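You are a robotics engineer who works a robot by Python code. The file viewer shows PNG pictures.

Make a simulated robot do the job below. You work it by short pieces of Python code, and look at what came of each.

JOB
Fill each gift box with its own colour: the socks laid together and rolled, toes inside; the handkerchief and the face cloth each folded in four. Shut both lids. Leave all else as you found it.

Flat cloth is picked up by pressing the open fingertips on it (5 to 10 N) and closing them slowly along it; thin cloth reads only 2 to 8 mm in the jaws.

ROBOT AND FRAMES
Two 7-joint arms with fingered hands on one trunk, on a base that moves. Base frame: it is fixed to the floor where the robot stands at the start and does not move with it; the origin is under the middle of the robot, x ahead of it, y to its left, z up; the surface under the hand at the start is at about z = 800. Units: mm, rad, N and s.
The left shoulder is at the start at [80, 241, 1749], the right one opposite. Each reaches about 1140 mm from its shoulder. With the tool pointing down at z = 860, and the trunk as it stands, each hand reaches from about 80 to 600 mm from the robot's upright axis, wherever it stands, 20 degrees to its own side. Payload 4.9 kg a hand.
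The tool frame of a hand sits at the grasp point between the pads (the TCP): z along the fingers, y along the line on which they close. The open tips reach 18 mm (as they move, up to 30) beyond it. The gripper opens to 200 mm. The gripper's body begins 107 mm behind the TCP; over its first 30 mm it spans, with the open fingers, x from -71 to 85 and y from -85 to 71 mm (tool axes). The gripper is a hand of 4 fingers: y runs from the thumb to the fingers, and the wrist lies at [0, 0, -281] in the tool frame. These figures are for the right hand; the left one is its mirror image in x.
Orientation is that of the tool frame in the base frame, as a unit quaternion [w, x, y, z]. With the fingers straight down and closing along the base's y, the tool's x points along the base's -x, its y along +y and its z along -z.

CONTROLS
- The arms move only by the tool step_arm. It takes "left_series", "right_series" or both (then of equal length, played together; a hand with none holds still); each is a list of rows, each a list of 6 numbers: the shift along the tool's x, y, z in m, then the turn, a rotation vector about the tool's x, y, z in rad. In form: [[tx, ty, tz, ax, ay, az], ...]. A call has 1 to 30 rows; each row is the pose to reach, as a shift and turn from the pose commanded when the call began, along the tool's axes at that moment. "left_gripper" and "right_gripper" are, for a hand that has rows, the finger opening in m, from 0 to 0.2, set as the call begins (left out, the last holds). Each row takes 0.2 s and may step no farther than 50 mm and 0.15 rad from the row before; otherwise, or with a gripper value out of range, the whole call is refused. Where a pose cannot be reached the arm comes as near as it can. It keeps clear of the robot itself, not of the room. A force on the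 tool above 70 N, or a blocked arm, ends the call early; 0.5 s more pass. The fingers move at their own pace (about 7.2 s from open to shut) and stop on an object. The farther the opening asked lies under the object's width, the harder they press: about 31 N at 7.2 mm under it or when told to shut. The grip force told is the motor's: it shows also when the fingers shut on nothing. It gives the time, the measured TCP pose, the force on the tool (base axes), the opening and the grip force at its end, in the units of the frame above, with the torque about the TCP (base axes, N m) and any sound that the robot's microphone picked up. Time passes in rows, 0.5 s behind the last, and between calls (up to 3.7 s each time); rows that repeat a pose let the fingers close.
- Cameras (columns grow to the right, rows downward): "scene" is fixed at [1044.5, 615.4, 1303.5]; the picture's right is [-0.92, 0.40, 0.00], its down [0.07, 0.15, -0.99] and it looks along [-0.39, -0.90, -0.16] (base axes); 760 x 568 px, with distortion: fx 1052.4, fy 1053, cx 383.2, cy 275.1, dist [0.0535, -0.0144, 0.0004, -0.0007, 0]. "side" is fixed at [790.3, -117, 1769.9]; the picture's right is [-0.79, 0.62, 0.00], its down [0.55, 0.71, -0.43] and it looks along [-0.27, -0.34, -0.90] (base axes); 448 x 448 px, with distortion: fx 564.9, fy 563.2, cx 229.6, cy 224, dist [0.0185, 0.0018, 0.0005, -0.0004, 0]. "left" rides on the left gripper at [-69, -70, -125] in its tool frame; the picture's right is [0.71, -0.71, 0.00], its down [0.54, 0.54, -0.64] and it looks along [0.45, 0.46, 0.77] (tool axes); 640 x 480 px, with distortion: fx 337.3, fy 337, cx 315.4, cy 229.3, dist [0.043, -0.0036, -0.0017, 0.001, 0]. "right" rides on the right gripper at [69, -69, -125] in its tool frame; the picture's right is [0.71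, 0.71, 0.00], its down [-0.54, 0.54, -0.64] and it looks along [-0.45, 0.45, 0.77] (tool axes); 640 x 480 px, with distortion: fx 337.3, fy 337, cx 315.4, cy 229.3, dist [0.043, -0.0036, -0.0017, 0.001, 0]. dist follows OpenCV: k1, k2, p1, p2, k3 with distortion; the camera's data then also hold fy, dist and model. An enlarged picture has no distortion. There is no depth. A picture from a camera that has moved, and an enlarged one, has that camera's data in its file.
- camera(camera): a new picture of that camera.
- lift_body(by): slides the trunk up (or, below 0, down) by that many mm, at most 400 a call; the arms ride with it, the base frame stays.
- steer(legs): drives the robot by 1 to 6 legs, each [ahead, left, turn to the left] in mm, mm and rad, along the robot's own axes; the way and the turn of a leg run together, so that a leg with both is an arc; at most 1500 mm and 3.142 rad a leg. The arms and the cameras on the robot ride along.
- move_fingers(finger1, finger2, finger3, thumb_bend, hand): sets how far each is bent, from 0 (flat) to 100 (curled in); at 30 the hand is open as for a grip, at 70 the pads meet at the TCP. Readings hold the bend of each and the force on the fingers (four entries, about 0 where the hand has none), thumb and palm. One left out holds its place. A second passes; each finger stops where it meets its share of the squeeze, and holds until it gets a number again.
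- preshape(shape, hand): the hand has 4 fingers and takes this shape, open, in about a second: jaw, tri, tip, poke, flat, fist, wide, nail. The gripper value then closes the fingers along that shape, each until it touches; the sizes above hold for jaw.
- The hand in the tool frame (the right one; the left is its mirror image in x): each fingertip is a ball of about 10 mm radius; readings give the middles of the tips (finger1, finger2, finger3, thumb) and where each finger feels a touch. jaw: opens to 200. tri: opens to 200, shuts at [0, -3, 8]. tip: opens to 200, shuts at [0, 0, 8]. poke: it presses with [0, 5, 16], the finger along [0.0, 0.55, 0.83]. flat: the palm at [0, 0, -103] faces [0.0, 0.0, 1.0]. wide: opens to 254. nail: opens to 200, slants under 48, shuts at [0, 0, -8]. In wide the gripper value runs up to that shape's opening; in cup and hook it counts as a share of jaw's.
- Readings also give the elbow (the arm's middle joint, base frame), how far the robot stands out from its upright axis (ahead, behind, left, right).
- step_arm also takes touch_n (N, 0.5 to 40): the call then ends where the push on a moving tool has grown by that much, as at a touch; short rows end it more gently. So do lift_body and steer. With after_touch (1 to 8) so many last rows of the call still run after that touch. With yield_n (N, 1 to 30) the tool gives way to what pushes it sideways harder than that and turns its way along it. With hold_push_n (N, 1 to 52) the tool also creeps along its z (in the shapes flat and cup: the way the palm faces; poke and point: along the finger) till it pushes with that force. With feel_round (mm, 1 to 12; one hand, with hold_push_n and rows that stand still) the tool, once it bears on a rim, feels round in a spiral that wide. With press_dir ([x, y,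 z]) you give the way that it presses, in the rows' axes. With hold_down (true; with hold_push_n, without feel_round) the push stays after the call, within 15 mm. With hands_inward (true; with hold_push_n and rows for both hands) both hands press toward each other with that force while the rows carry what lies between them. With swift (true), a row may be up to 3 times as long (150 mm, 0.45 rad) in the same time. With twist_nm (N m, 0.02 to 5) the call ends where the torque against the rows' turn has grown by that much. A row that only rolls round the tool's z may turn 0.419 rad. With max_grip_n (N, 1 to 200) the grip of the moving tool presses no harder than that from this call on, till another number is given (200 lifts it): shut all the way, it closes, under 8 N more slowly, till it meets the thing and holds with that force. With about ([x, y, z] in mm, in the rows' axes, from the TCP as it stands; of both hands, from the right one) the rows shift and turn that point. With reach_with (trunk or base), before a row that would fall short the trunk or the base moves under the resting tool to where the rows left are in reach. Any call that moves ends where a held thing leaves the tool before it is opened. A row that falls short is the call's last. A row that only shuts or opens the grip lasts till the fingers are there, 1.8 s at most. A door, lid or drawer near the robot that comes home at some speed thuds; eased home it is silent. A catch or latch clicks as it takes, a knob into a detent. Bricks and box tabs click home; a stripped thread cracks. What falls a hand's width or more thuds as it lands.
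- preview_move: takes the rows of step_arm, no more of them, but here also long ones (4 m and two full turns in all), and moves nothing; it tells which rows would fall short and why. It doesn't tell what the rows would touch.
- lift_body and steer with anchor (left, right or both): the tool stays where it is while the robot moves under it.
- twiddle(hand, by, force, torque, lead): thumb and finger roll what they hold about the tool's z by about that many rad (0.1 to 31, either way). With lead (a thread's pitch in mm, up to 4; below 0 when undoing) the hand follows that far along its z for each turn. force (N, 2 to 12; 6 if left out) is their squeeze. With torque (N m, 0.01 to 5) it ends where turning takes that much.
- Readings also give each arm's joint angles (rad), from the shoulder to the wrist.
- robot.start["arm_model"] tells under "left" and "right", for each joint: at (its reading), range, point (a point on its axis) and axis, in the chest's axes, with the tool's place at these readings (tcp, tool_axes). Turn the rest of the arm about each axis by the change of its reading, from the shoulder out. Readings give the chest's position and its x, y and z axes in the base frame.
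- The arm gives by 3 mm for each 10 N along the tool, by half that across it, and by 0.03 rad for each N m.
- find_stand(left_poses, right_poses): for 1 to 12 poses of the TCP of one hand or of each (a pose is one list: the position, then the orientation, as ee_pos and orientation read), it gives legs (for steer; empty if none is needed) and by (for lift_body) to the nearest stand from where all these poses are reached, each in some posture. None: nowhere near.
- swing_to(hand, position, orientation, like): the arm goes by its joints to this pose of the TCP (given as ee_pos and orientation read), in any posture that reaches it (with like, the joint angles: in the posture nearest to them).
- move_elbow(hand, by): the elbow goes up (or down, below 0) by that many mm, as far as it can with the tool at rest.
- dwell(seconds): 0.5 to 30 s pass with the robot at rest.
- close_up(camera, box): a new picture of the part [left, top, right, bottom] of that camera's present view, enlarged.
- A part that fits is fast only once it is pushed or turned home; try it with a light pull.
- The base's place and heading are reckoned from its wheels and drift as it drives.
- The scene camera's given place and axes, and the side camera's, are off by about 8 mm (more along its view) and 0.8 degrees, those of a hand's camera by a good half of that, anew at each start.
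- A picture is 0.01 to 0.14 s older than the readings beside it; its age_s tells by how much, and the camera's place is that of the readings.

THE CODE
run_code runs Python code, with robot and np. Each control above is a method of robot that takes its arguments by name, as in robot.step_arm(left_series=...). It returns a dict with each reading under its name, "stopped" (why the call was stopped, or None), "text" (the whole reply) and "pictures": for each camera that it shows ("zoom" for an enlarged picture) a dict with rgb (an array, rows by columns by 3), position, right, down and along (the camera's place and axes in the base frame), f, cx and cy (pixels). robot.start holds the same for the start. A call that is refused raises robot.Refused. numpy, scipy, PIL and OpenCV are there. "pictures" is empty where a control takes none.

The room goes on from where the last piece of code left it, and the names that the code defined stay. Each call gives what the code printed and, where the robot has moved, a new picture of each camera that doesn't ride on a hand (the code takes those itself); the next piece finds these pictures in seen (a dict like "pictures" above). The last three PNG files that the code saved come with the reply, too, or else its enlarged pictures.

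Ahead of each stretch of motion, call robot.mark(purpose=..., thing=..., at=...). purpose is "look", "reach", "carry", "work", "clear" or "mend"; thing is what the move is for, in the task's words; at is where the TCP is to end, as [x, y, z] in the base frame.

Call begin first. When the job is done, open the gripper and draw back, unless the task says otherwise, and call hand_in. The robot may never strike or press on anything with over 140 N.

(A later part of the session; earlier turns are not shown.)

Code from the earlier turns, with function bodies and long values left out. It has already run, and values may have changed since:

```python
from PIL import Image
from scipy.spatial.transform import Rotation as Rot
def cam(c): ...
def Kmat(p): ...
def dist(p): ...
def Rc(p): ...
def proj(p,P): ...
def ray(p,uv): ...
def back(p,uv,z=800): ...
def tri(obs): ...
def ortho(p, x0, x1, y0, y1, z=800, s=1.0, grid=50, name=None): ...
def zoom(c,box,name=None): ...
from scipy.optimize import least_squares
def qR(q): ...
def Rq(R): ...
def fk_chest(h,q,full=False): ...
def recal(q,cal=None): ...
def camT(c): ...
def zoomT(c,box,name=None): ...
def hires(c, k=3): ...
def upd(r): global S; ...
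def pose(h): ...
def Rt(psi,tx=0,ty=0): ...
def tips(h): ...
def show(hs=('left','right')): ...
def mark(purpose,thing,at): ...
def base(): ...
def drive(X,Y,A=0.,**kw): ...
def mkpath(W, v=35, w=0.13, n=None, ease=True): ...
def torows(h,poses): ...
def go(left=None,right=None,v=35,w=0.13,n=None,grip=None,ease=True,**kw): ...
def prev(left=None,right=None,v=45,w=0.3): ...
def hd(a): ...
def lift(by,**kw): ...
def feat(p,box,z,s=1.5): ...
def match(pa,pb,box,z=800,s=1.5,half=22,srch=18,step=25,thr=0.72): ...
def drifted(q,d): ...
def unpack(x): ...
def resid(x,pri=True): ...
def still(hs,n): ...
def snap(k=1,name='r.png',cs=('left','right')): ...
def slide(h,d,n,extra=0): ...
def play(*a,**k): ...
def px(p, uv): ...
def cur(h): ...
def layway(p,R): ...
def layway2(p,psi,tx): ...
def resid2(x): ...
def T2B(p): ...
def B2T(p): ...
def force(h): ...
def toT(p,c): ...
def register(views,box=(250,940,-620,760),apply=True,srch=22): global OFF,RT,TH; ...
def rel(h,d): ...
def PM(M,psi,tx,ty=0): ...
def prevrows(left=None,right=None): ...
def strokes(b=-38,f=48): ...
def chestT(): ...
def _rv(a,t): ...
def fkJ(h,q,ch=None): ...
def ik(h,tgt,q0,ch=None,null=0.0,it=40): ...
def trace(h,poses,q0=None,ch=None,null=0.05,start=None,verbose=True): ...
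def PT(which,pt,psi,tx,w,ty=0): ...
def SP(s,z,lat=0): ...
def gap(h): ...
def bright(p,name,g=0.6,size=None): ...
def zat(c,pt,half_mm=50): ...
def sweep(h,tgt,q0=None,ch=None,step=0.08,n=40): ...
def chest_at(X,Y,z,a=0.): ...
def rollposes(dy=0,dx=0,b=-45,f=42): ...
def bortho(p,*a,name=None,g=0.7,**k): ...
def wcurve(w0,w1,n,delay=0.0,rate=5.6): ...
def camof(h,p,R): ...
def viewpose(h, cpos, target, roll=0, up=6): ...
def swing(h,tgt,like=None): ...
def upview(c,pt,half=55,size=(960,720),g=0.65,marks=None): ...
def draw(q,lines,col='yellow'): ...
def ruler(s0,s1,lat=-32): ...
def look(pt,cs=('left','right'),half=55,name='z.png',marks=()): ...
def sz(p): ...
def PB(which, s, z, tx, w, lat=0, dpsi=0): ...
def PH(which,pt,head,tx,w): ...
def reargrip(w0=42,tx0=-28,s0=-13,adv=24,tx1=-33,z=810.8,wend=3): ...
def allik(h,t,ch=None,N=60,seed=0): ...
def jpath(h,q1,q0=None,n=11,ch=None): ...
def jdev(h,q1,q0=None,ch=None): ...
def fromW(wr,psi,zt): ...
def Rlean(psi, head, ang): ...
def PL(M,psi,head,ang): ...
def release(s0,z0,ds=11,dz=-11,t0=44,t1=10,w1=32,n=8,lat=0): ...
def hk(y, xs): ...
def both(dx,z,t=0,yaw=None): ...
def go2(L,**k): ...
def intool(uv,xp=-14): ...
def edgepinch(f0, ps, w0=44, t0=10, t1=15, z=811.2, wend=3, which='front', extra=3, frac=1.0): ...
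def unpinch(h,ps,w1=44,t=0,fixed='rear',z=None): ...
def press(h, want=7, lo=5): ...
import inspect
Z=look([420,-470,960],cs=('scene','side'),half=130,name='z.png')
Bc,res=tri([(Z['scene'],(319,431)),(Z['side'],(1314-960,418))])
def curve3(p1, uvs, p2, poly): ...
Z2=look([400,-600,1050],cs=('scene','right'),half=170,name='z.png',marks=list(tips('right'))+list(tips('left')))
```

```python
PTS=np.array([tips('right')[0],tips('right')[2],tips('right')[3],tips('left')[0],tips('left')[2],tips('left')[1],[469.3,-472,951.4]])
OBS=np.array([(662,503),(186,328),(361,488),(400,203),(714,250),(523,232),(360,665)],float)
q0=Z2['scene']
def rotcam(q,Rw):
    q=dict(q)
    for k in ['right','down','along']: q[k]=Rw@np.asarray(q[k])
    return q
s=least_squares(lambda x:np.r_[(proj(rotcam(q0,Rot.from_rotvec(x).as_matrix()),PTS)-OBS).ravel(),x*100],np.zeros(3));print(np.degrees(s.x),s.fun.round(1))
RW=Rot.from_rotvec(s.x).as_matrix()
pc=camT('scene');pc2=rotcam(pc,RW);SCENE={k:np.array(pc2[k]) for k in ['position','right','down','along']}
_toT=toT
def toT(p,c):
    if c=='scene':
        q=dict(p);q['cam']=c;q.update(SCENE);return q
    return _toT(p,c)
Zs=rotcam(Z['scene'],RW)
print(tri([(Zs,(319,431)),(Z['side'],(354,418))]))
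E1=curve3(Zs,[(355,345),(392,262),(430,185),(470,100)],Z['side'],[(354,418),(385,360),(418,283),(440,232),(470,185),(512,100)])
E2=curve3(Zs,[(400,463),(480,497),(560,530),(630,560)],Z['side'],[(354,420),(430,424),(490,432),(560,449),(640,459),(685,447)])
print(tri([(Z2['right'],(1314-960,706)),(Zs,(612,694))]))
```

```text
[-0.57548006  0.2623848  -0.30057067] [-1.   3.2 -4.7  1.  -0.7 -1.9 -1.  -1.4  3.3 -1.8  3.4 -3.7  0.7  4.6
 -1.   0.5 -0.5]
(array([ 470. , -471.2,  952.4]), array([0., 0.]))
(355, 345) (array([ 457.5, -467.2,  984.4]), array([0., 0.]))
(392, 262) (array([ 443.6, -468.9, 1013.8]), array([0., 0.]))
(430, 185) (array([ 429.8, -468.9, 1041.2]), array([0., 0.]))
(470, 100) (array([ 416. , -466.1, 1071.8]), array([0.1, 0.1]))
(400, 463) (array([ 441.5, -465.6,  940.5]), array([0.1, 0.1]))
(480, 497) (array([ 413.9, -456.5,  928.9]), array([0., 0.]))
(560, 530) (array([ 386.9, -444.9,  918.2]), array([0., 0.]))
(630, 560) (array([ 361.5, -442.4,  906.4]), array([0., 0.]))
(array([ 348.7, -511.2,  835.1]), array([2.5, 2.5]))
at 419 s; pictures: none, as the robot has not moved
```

```python
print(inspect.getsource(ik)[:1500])
print([j['range'] for j in robot.start['arm_model']['left']['joints']] if 'joints' in robot.start['arm_model']['left'] else robot.start['arm_model']['left'])
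print('left');trace('left',[PM([400,-440,1160],-20,0),PM([420,-380,1172],-65,0),PM([420,-360,1130],-120,0),PM([400,-350,1080],-180,0),PM([520,-350,950],-190,0),PM([450,-350,880],-190,15),PM([380,-350,825],-190,33)])
print('right A');trace('right',[PM([420,-640,1000],45,0,60),PM([440,-519,992],-13,0,80),PM([451,-455,990],-13,0,80),PM([430,-530,1030],-10,0,40),PM([400,-575,1080],-10,0,0),PM([520,-575,950],-10,0),PM([450,-575,880],-10,-15),PM([380,-575,825],-10,-33)])
print('right B');trace('right',[PM([420,-640,1000],135,0,-50),PM([440,-519,992],167,0,-80),PM([451,-455,990],167,0,-80),PM([430,-530,1030],170,0,-40),PM([400,-575,1080],170,0,0),PM([520,-575,950],170,0),PM([450,-575,880],170,15),PM([380,-575,825],170,33)])
```

```text
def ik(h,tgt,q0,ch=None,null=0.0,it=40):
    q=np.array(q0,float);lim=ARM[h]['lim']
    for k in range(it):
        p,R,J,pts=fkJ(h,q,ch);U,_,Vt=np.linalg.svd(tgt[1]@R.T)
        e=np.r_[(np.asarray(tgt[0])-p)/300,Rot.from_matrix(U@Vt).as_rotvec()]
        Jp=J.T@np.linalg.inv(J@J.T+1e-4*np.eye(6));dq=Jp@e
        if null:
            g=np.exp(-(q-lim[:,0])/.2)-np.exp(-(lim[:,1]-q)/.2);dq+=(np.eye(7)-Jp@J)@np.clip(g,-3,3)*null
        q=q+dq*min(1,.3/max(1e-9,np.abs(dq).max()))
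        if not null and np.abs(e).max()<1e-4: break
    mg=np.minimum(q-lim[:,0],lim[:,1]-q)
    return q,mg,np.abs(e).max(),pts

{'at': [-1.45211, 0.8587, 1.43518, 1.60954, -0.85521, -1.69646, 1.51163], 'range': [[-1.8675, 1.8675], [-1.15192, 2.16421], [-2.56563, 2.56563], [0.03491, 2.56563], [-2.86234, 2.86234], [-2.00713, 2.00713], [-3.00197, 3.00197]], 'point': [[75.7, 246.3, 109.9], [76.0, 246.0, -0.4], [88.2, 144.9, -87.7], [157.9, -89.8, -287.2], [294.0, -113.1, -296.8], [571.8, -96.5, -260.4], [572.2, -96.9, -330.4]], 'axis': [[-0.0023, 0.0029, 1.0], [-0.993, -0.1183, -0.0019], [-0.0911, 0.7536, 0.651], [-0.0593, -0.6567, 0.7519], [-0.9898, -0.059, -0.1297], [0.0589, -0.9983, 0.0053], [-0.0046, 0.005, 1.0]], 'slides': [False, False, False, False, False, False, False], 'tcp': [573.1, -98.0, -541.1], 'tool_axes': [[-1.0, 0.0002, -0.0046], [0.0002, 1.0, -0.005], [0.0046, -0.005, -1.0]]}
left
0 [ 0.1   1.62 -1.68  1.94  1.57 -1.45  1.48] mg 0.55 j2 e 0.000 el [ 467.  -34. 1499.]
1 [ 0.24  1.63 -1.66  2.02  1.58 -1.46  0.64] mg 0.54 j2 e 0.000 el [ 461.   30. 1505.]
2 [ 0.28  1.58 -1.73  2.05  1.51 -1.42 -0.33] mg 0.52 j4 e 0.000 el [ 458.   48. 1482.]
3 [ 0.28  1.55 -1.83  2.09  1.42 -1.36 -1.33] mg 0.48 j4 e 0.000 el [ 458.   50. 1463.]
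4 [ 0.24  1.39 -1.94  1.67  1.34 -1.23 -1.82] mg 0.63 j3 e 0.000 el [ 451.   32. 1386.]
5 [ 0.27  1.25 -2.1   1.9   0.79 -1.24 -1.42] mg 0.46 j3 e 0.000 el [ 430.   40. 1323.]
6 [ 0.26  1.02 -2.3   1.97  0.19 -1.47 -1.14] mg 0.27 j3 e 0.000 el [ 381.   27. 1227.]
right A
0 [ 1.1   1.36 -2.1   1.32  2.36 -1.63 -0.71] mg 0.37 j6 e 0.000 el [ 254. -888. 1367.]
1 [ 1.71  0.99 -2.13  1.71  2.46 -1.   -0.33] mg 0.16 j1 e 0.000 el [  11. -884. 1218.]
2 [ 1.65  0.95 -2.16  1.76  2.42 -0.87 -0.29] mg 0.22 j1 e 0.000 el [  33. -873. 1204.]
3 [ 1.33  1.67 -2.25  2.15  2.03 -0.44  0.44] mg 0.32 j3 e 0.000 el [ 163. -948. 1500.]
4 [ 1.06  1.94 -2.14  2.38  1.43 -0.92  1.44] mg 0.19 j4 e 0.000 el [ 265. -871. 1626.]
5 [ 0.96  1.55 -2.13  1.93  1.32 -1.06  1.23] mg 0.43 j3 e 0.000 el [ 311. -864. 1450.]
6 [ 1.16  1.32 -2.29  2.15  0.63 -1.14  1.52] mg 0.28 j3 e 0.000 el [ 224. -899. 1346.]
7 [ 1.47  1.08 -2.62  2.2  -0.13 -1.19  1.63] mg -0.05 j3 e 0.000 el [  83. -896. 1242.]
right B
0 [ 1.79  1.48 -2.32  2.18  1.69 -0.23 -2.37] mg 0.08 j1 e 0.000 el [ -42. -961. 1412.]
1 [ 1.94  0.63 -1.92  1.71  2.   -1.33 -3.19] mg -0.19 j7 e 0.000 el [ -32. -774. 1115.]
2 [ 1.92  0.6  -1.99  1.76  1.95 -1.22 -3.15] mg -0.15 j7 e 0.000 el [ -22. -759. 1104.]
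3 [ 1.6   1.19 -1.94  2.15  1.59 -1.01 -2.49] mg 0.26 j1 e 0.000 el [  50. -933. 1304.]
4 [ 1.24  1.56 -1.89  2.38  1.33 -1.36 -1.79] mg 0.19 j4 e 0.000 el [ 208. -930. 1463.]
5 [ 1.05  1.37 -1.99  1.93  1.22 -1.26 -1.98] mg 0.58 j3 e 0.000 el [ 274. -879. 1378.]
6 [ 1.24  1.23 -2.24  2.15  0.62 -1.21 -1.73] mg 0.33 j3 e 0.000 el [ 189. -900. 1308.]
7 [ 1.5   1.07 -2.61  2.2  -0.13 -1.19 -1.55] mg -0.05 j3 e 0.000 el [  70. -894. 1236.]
at 419 s; pictures: none, as the robot has not moved
```

```python
WL=[PM([400,-440,1160],-20,0),PM([420,-380,1172],-65,0)]
WR=[PM([415,-660,1010],45,0,55),PM([433,-552,1003],-13,0,80)]
PP=mkpath({'left':WL,'right':WR},35,0.13)
print(len(PP['left']))
TI=np.array([[146,0,-13],[0,55,8],[-146,0,-13],[0,-55,8]])
for (pl,Rl),(pr,Rr) in list(zip(PP['left'],PP['right']))[::2]:
    t=pr+TI@Rr.T
    print(pr.round(),'minz',t[:,2].min().round(),'dist to cloth axis',np.linalg.norm(t[:,:2]-pl[:2],axis=1).round(),t[:,2].round())
r=prev(WL,WR,v=35,w=0.13)
```

```text
23
[ 395. -723. 1008.] minz 972.0 dist to cloth axis [285. 172. 249. 269.] [ 972. 1022. 1066.  979.]
[ 400. -716. 1010.] minz 979.0 dist to cloth axis [277. 174. 272. 273.] [1006. 1027. 1037.  979.]
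[ 405. -708. 1012.] minz 981.0 dist to cloth axis [262. 176. 289. 274.] [1040. 1028. 1006.  981.]
[ 409. -699. 1013.] minz 975.0 dist to cloth axis [243. 179. 300. 274.] [1073. 1027.  975.  985.]
[ 413. -689. 1014.] minz 947.0 dist to cloth axis [220. 183. 305. 271.] [1101. 1024.  947.  991.]
[ 416. -678. 1014.] minz 923.0 dist to cloth axis [197. 186. 306. 267.] [1124. 1018.  923.  999.]
[ 419. -666. 1015.] minz 904.0 dist to cloth axis [178. 189. 304. 261.] [1140. 1011.  904. 1009.]
[ 423. -648. 1014.] minz 895.0 dist to cloth axis [172. 194. 297. 246.] [1147. 1012.  895. 1008.]
[ 426. -626. 1013.] minz 885.0 dist to cloth axis [169. 198. 281. 227.] [1151. 1012.  885. 1006.]
[ 429. -601. 1010.] minz 876.0 dist to cloth axis [168. 199. 259. 203.] [1152. 1010.  876. 1005.]
[ 431. -573. 1006.] minz 867.0 dist to cloth axis [168. 198. 232. 178.] [1152. 1006.  867. 1003.]
[ 431. -560. 1004.] minz 863.0 dist to cloth axis [168. 196. 217. 165.] [1150. 1003.  863. 1003.]
every row is in reach
left fingertips at the last pose, as now bent (base frame): [[119.0, -516.0, 1173.0], [232.0, -525.0, 1173.0], [350.0, -511.0, 1174.0], [234.0, -506.0, 1172.0]]
right fingertips at the last pose, as now bent (base frame): [[180.0, -673.0, 1151.0], [228.0, -714.0, 1003.0], [150.0, -712.0, 865.0], [126.0, -638.0, 1003.0]]
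at 419 s; pictures: scene, side
```

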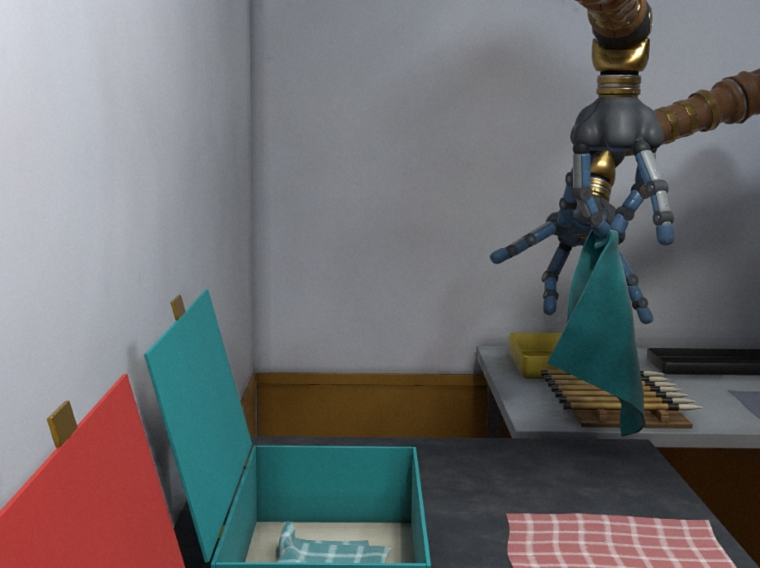

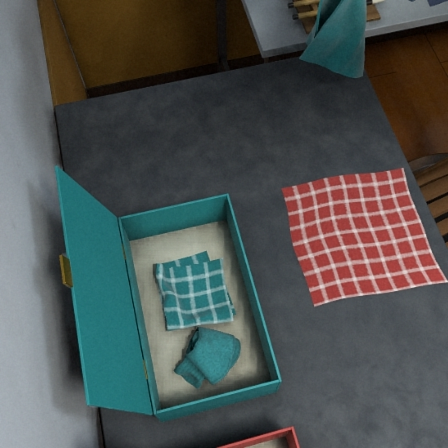

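```python
mark('reach','teal face cloth',WR[-1][0])
r=go(WL,WR,v=35,w=0.13,grip={'right':46})
show();print(gap('left'))
P=snap(1)
Z=look([445,-470,985],cs=('right','side','scene'),half=90,name='z.png')
```

```text
t 424.3 stopped None
left [ 420.  -380.1 1179.9] psi -65.1 z [ 0. -0. -1.] F [-1.6  0.4  0.2] w 2.5 gf 14.3 ff [0.0, 0.0, 0.0, 0.0, 0.0, 0.0]
   tips [[-115.5, 0.1, 5.9], [1.8, 11.7, 7.7], [115.8, 0.1, 6.3], [0.5, -6.3, 8.2]] q [0.248, 1.649, -1.67, 2.042, 1.59, -1.445, 0.648] el [ 460.   32. 1513.]
right [ 431.9 -559.5 1005.1] psi -13.7 z [ 0.22  0.96 -0.17] F [0.9 1.  1.1] w 46.4 gf 0.1 ff [0.0, 0.0, 0.0, 0.0, 0.0, 0.0]
   tips [[146.5, -0.2, -13.2], [0.1, 32.6, 8.0], [-145.9, 0.4, -12.4], [0.1, -33.0, 7.7]] q [1.742, 1.03, -2.119, 1.716, 2.487, -1.044, -0.337] el [  -4. -895. 1232.]
18.1
at 426 s; pictures: scene, side, r.png
```

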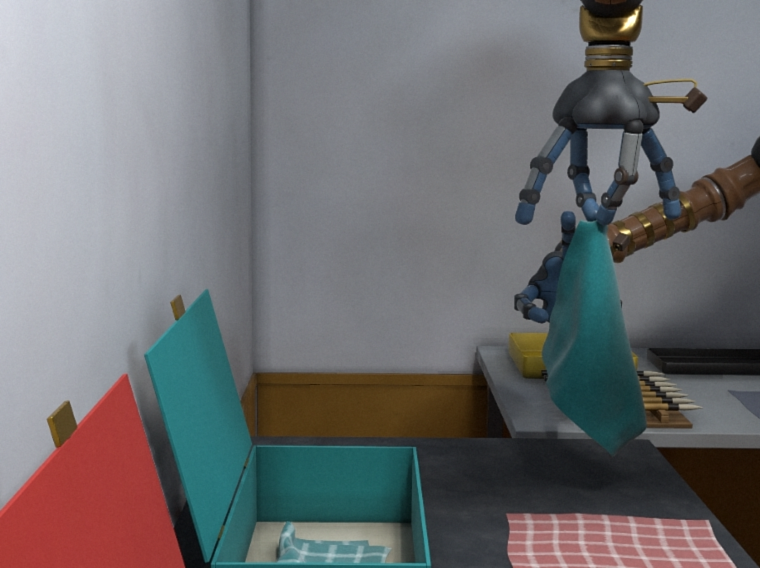

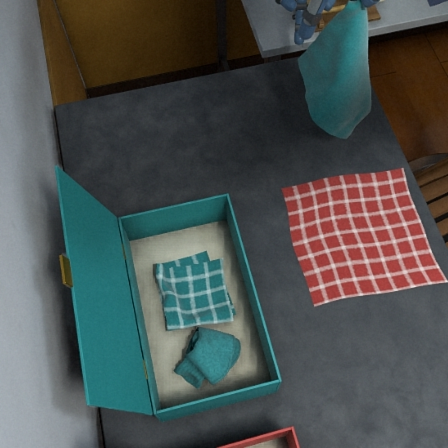

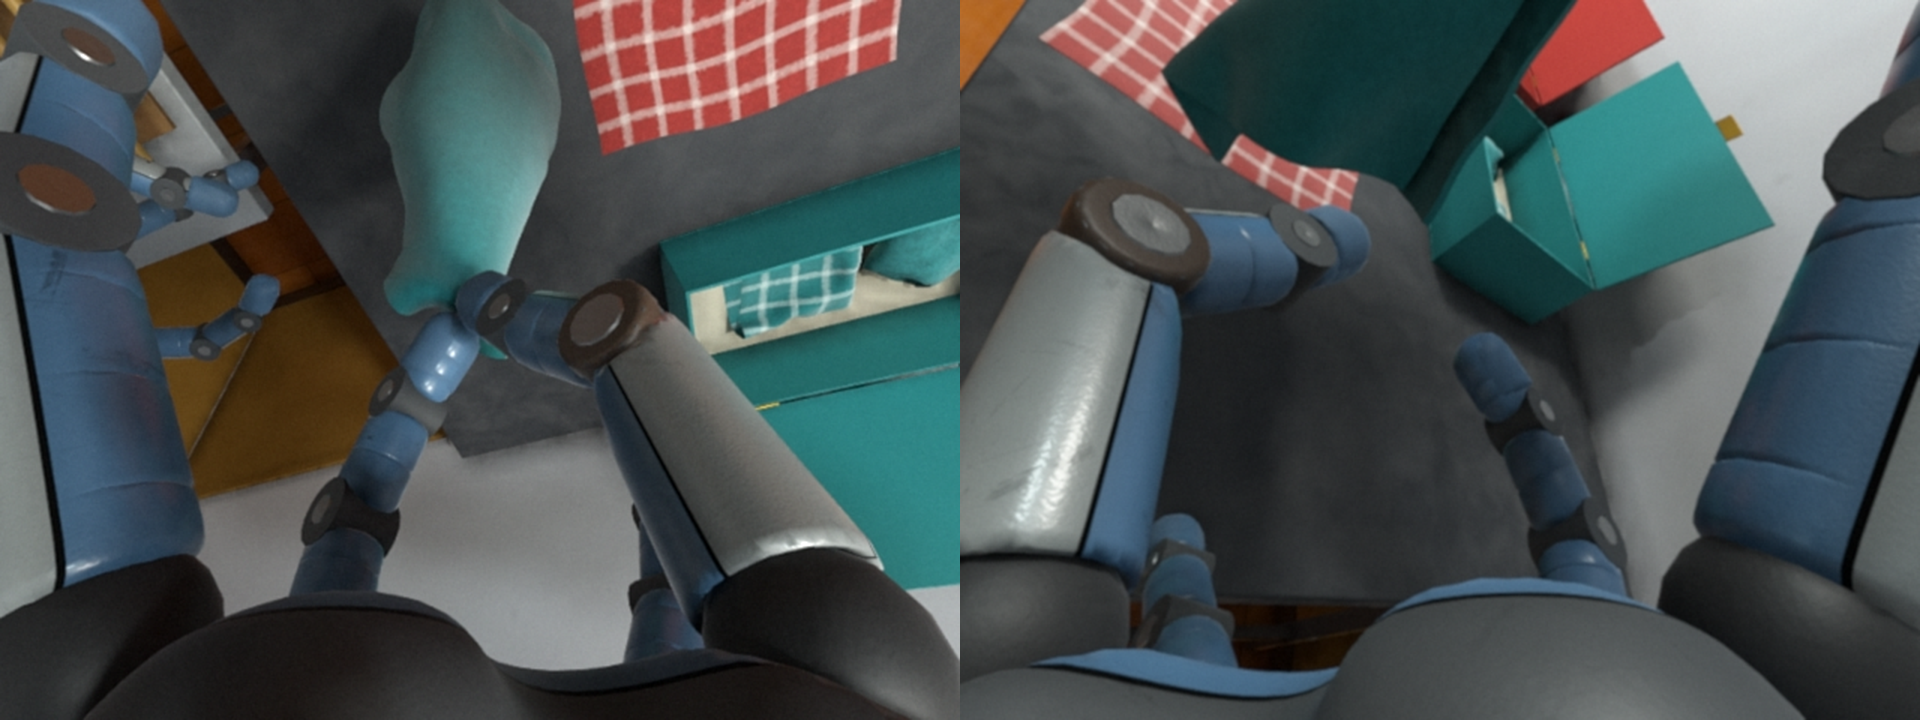

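```python
Z=look([455,-460,985],cs=('right','side'),half=80,name='z.png')
Zc=look(pose('left')[0]-[0,0,15],cs=('left','scene'),half=40,name='z2.png')
r=upd(robot.camera(camera='left')) if False else None
```

```text
at 427 s; pictures: z.png, z2.png
```

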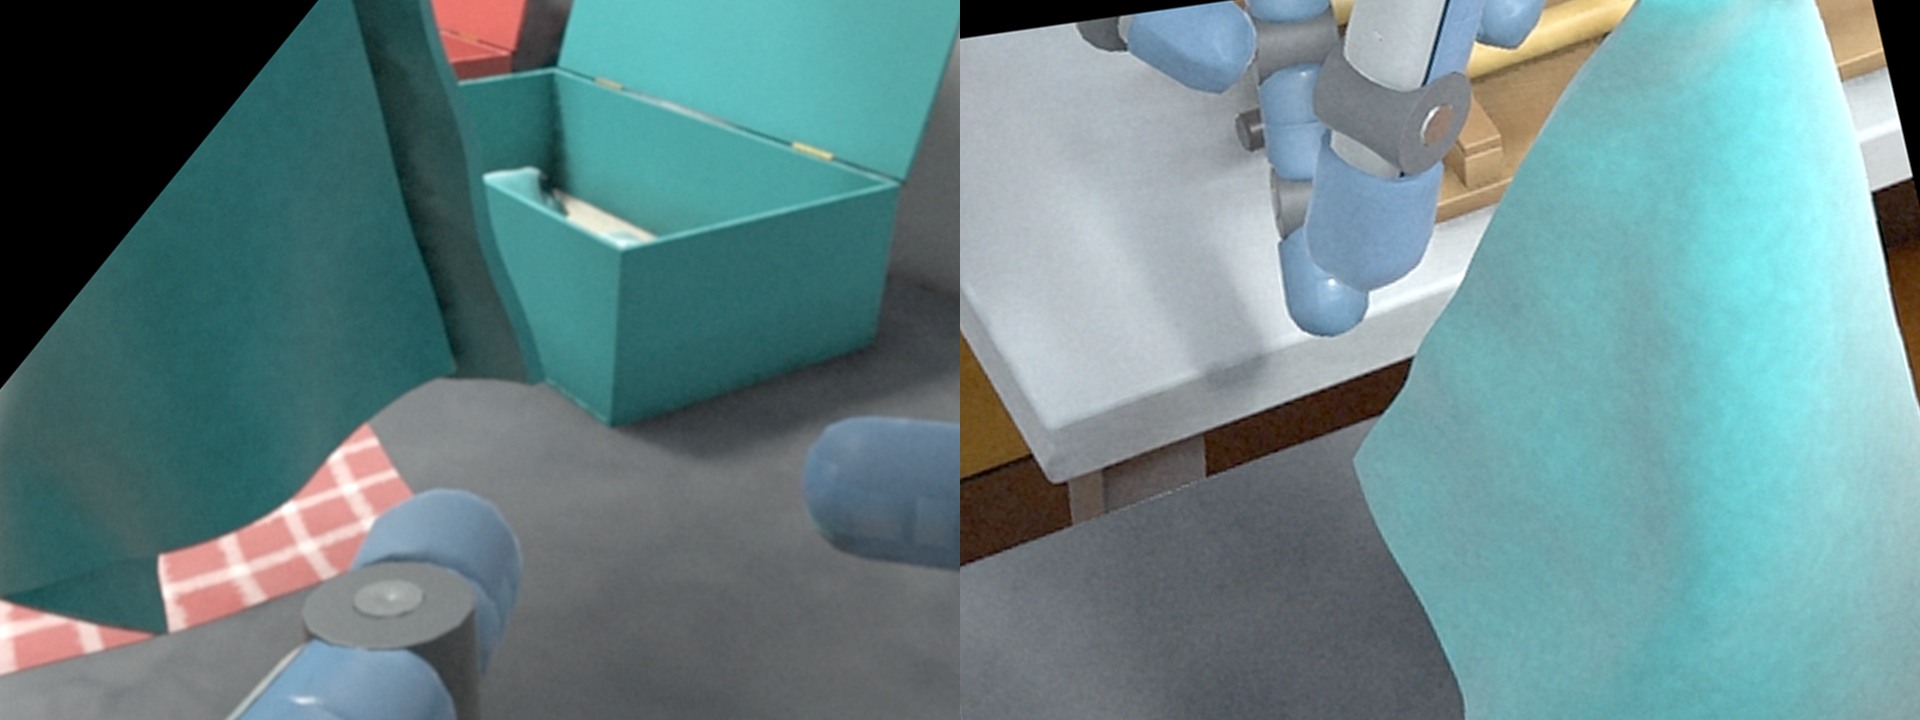

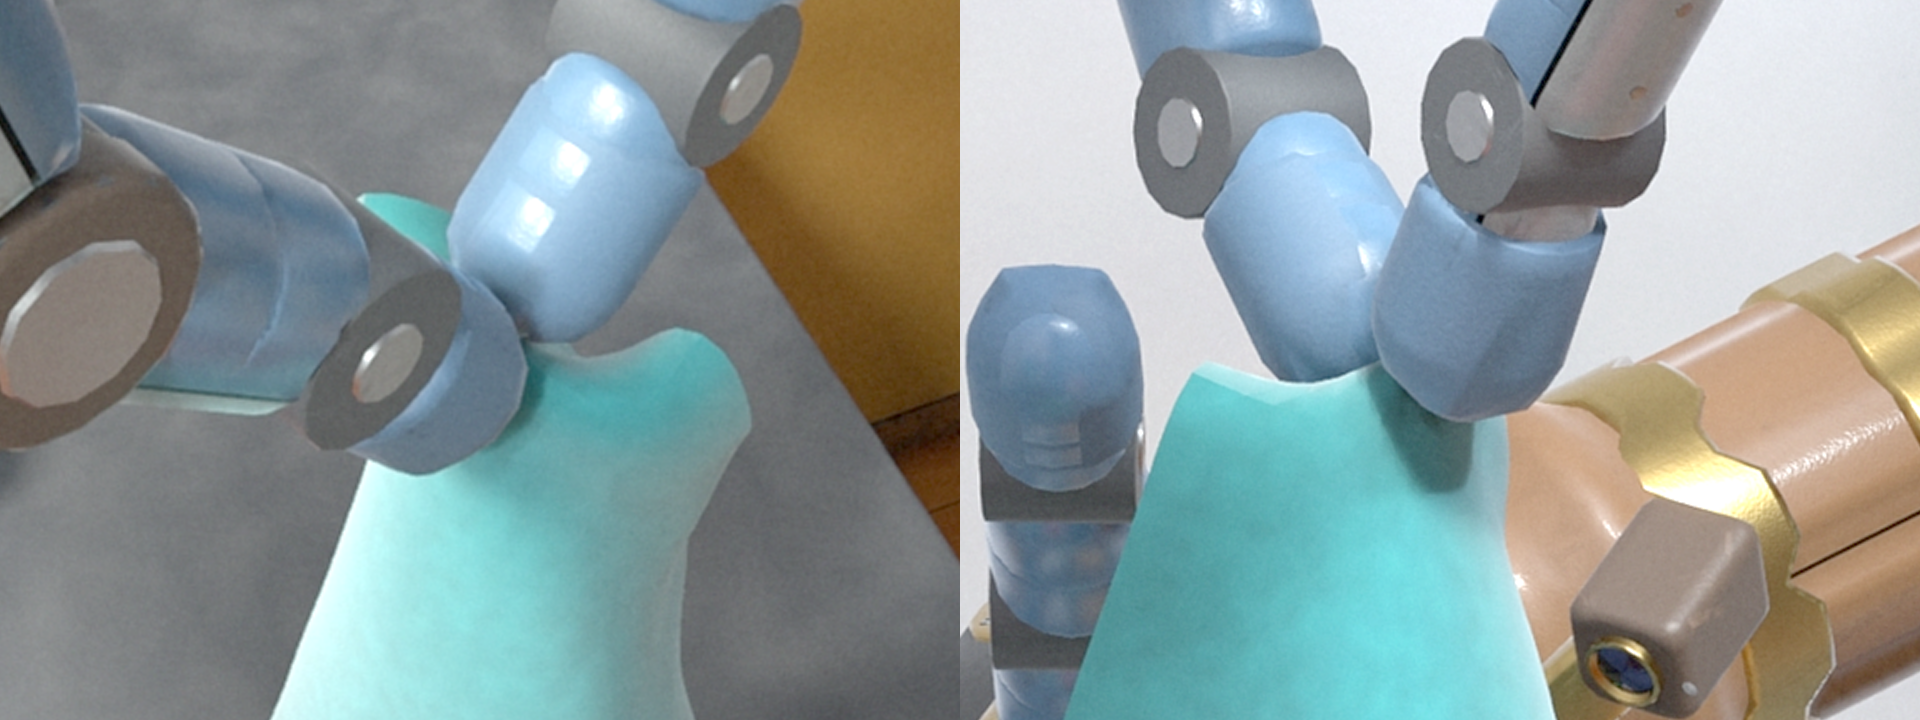

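```python
Bc,res=tri([(Z['right'],(535,383)),(Z['side'],(393,461))]);print(Bc,res)
E1=curve3(Z['right'],[(518,320),(484,230),(465,130),(424,10)],Z['side'],[(393,461),(445,385),(500,280),(590,110),(680,0)])
E2=curve3(Z['right'],[(510,380),(485,378),(460,377)],Z['side'],[(393,461),(415,525),(440,580),(480,645),(503,700)])
print(proj(Z['right'],tips('right')).round(),proj(Z['side'],tips('right')).round())
Z3=look([440,-440,975],cs=('left','scene'),half=110,name='z.png',marks=[(Bc,'B')])
```

```text
[ 477.7 -452.   969.6] [2.1 2.1]
(518, 320) (array([ 471. , -450.4,  987.2]), array([0., 0.]))
(484, 230) (array([ 464.7, -445.2, 1009.1]), array([0., 0.]))
(465, 130) (array([ 466.4, -433.9, 1029.1]), array([0., 0.]))
(424, 10) (array([ 459.8, -427.8, 1055.2]), array([0., 0.]))
(510, 380) (array([ 480.4, -432.3,  960.5]), array([0., 0.]))
(485, 378) (array([ 479.6, -420.9,  956.1]), array([0., 0.]))
(460, 377) (array([ 478. , -410. ,  951.9]), array([0., 0.]))
[[ 782. -873.]
 [ 870.  489.]
 [ 732. 1374.]
 [ 456.  569.]] [[ 393. -490.]
 [ 259.   37.]
 [ 370.  302.]
 [ 536.   -4.]]
at 427 s; pictures: z.png
```

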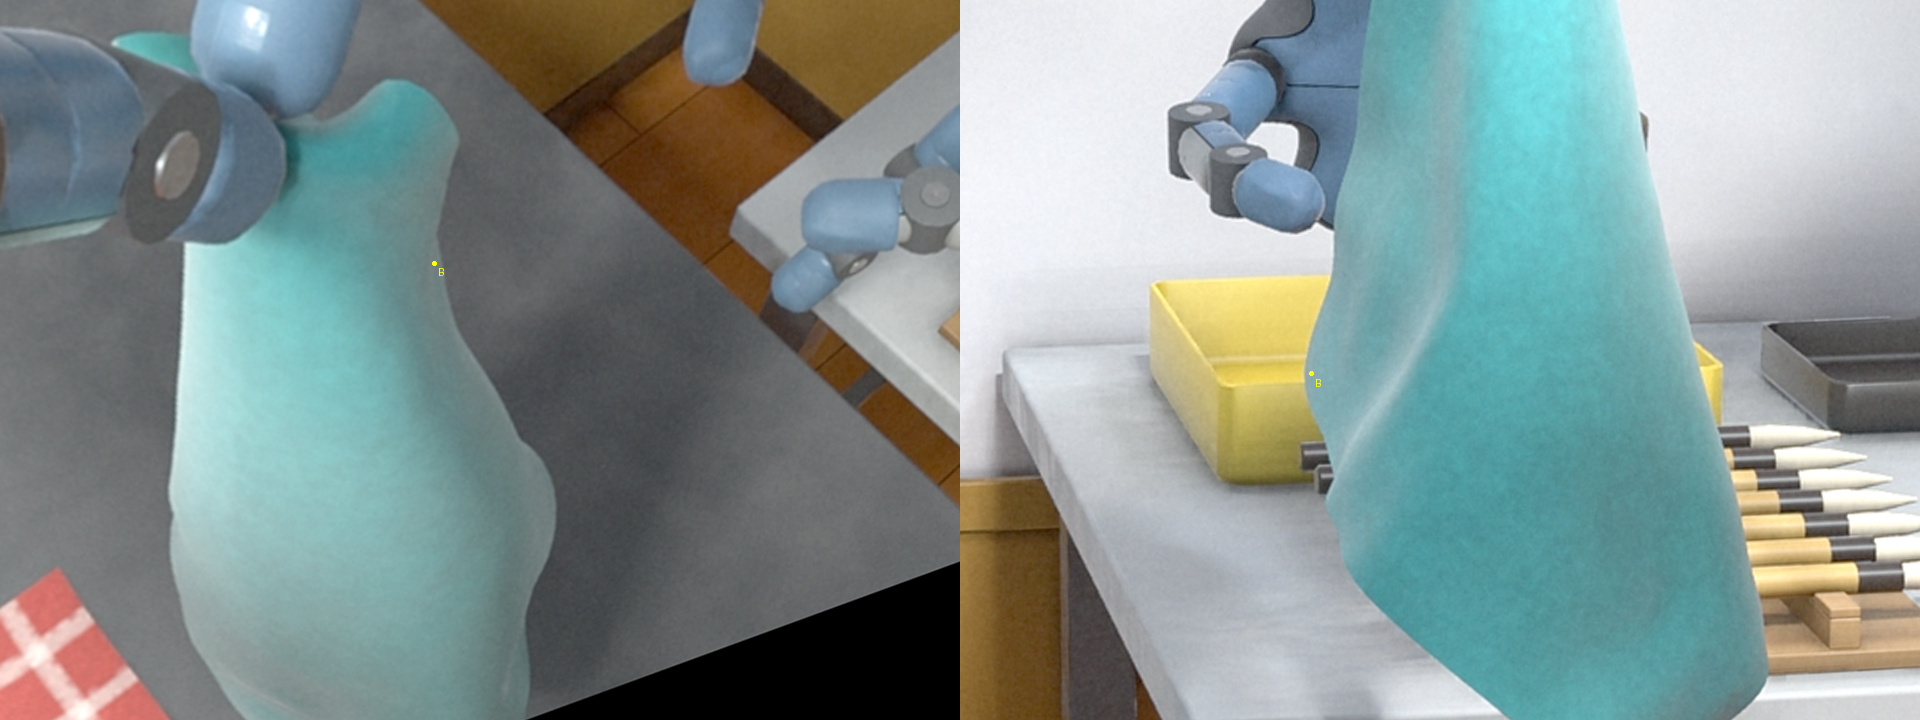

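```python
o=Z['right']['position'];print(o)
for uv in [(455,372),(535,383),(400,190),(352,0)]:
    d=ray(Z['right'],uv)[0]
    print(uv,[( (o+d*s_).round().tolist(), round(np.linalg.norm(o+d*s_-np.array([420,-380,1168])))) for s_ in (190,215,240,265,290)])
Z4=look([460,-440,985],cs=('right',),half=45,name='z.png')
im=Z4['right']['rgb'].astype(float);g=im[...,1];lo,hi=np.percentile(g,2),np.percentile(g,70)
Image.fromarray(np.clip((im-lo*0.6)/(hi-lo*0.6)*200,0,255).astype(np.uint8)).save('z.png')
```

```text
[ 340.41275398 -654.59323517 1099.68283128]
(455, 372) [([422.0, -507.0, 1012.0], 201), ([433.0, -488.0, 1000.0], 200), ([444.0, -469.0, 989.0], 201), ([455.0, -449.0, 977.0], 206), ([465.0, -430.0, 966.0], 213)]
(535, 383) [([433.0, -515.0, 1010.0], 208), ([445.0, -497.0, 999.0], 207), ([458.0, -478.0, 987.0], 209), ([470.0, -460.0, 975.0], 215), ([482.0, -441.0, 963.0], 223)]
(400, 190) [([420.0, -493.0, 1040.0], 171), ([431.0, -472.0, 1032.0], 165), ([441.0, -450.0, 1024.0], 162), ([452.0, -429.0, 1016.0], 163), ([462.0, -408.0, 1008.0], 168)]
(352, 0) [([418.0, -484.0, 1069.0], 144), ([428.0, -461.0, 1065.0], 132), ([438.0, -439.0, 1061.0], 124), ([448.0, -416.0, 1057.0], 120), ([458.0, -394.0, 1053.0], 122)]
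at 427 s; pictures: z.png
```

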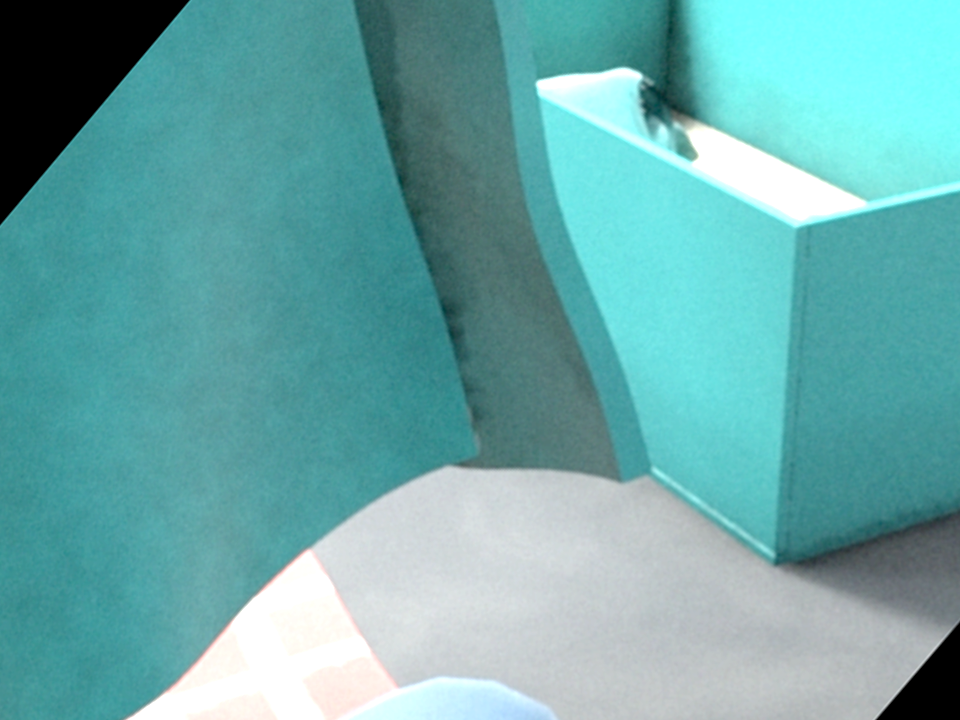

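```python
C0=np.array([420,-380,1168.])
for uv,L in [((455,372),218),((370,425),220),((300,490),224),((160,555),232),((0,598),245)]:
    d=ray(Z['right'],uv)[0];b=(o-C0)@d;c=(o-C0)@(o-C0)-L*L;s_=-b+np.sqrt(b*b-c);X_=o+d*s_
    print(uv,X_.round(),proj(Z3['left'],X_).round())
```

```text
(455, 372) [ 471. -420.  960.] [[371. 348.]]
(370, 425) [ 444. -424.  954.] [[435. 408.]]
(300, 490) [ 417. -441.  953.] [[528. 437.]]
(160, 555) [ 383. -443.  948.] [[601. 520.]]
(0, 598) [ 351. -426.  937.] [[629. 641.]]
at 427 s; pictures: none, as the robot has not moved
```

```python
G=np.array([476,-435,978.5])
W=[PM(G+[6,-55,10],-10,0,80),PM(G+[11,-1,0],-8,0,80)]
mark('reach','teal face cloth',W[-1][0])
r=go(right=W,v=30)
show(['right']);print(tips('right').round(),gap('left'))
Z=look(G,cs=('right','side'),half=55,name='z.png')
Z3=look(G,cs=('left','scene'),half=70,name='z2.png')
```

```text
t 429.1 stopped None
right [ 485.7 -443.1  980. ] psi -8.6 z [ 0.14  0.98 -0.17] F [ 1.6 -1.2 -0.8] w 46.4 gf 0.1 ff [0.0, 0.0, 0.1, 0.0, 0.0, 0.0]
   tips [[146.5, -0.2, -13.2], [0.1, 32.6, 8.0], [-145.9, 0.4, -12.4], [0.1, -33.0, 7.7]] q [1.484, 0.92, -2.068, 1.646, 2.44, -0.935, -0.298] el [  90. -861. 1194.]
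[[ 487. -431. 1127.]
 [ 519. -440.  979.]
 [ 481. -480.  838.]
 [ 454. -431.  979.]] 18.1
at 430 s; pictures: scene, side, z.png, z2.png
```

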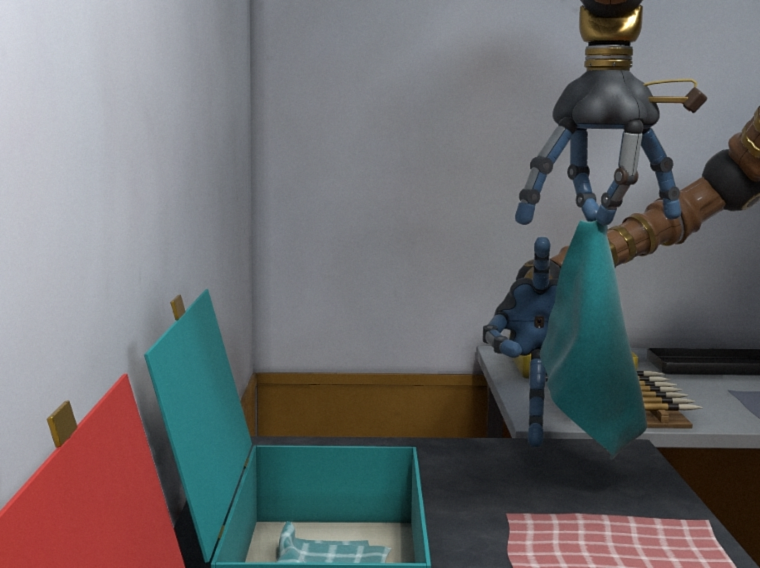

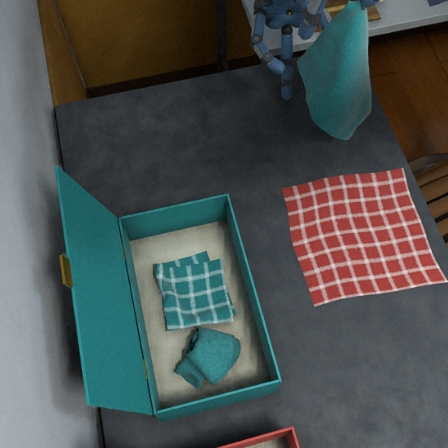

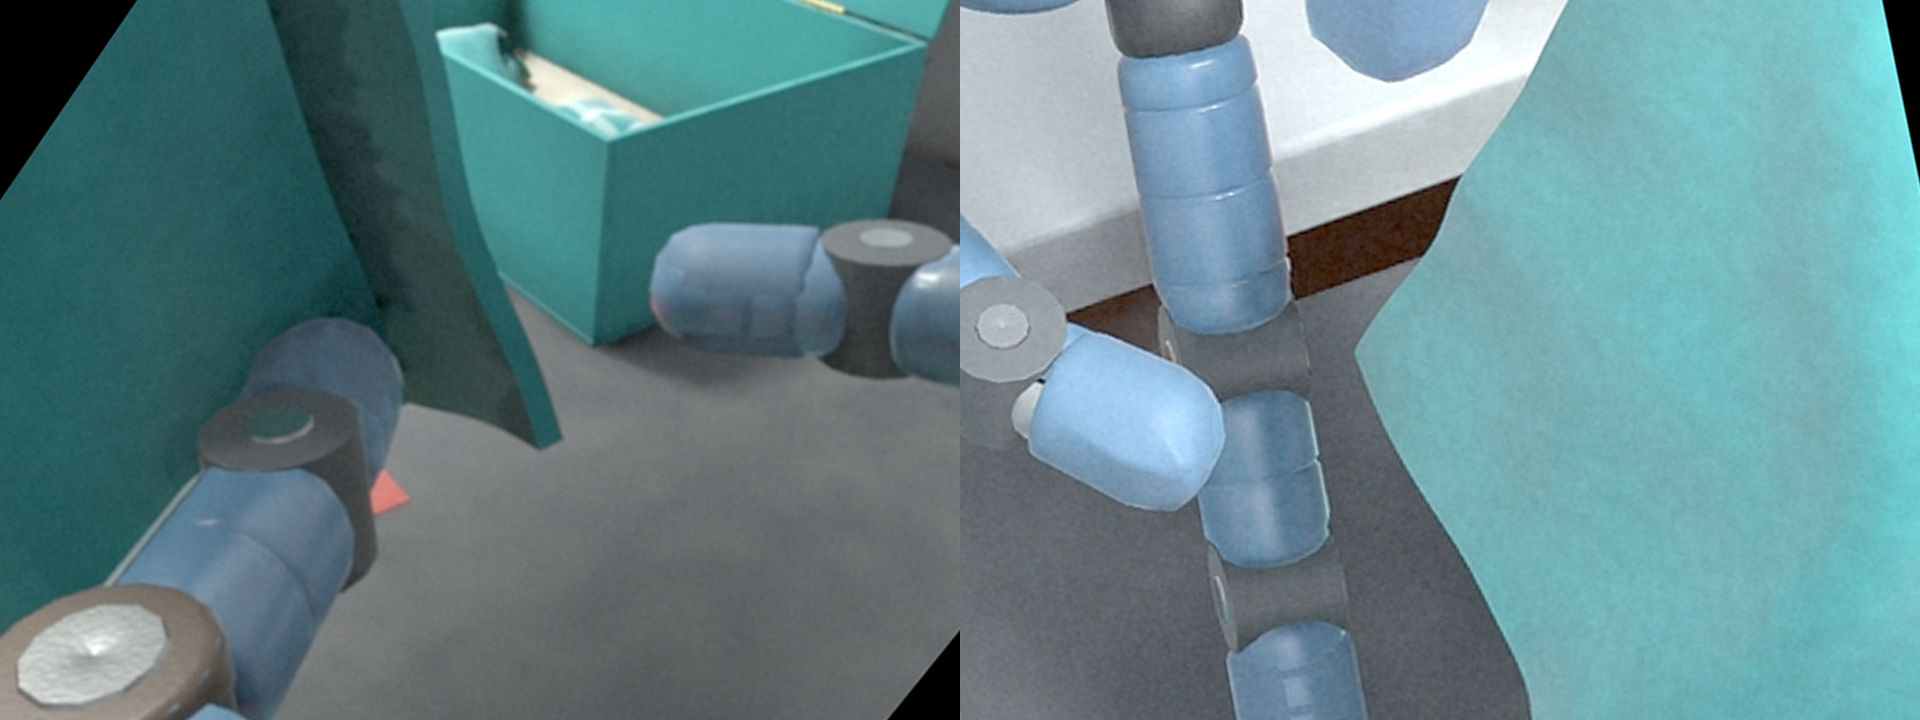

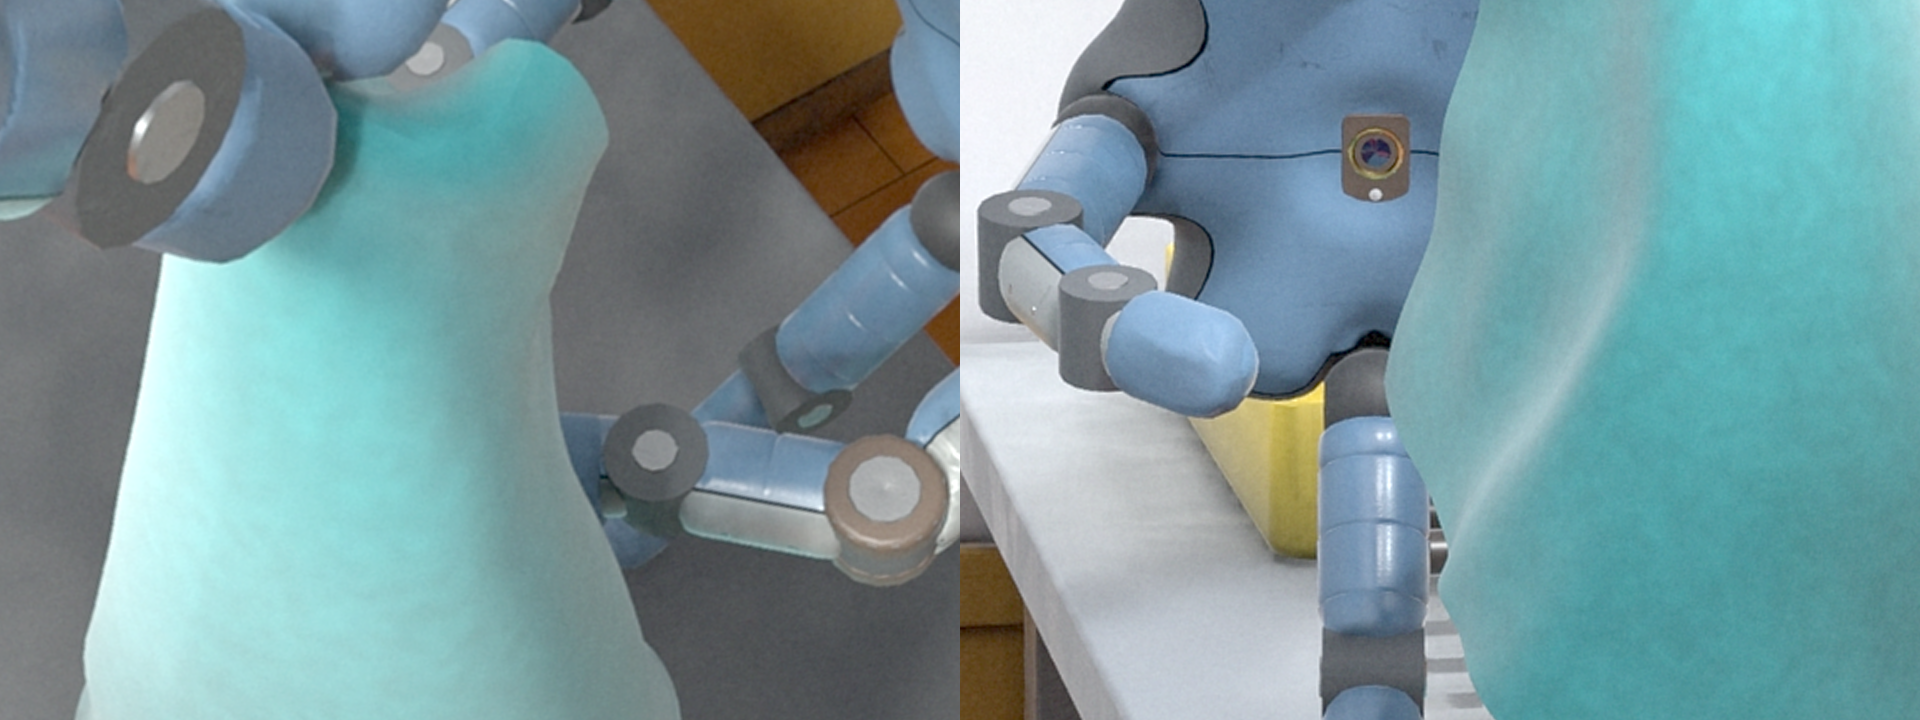

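```python
p0,R0=cur('right');p1=PM(G+[0,-2,1],-8,0,80)[0]
rows=[(p0+(p1-p0)*min(1,(i+1)/7),R0) for i in range(10)]
mark('reach','teal face cloth',p1)
r=play({'right':rows},{'right':0})
show(['right']);print(gap('right'),gap('left'))
Z=look(G,cs=('right','side'),half=45,name='z.png')
```

```text
t 432.7 stopped None
right [ 475.1 -444.6  980.6] psi -9.0 z [ 0.14  0.98 -0.17] F [ 3.6  0.  -0.4] w 0.0 gf 14.2 ff [0.0, 0.0, 0.1, 0.0, 0.0, 0.0]
   tips [[138.4, 1.0, -6.2], [-0.6, 10.6, 13.5], [-136.4, -0.3, -6.5], [0.5, -8.6, 10.3]] q [1.513, 0.923, -2.087, 1.67, 2.431, -0.932, -0.297] el [  80. -863. 1195.]
19.5 18.1
at 433 s; pictures: scene, side, z.png
```

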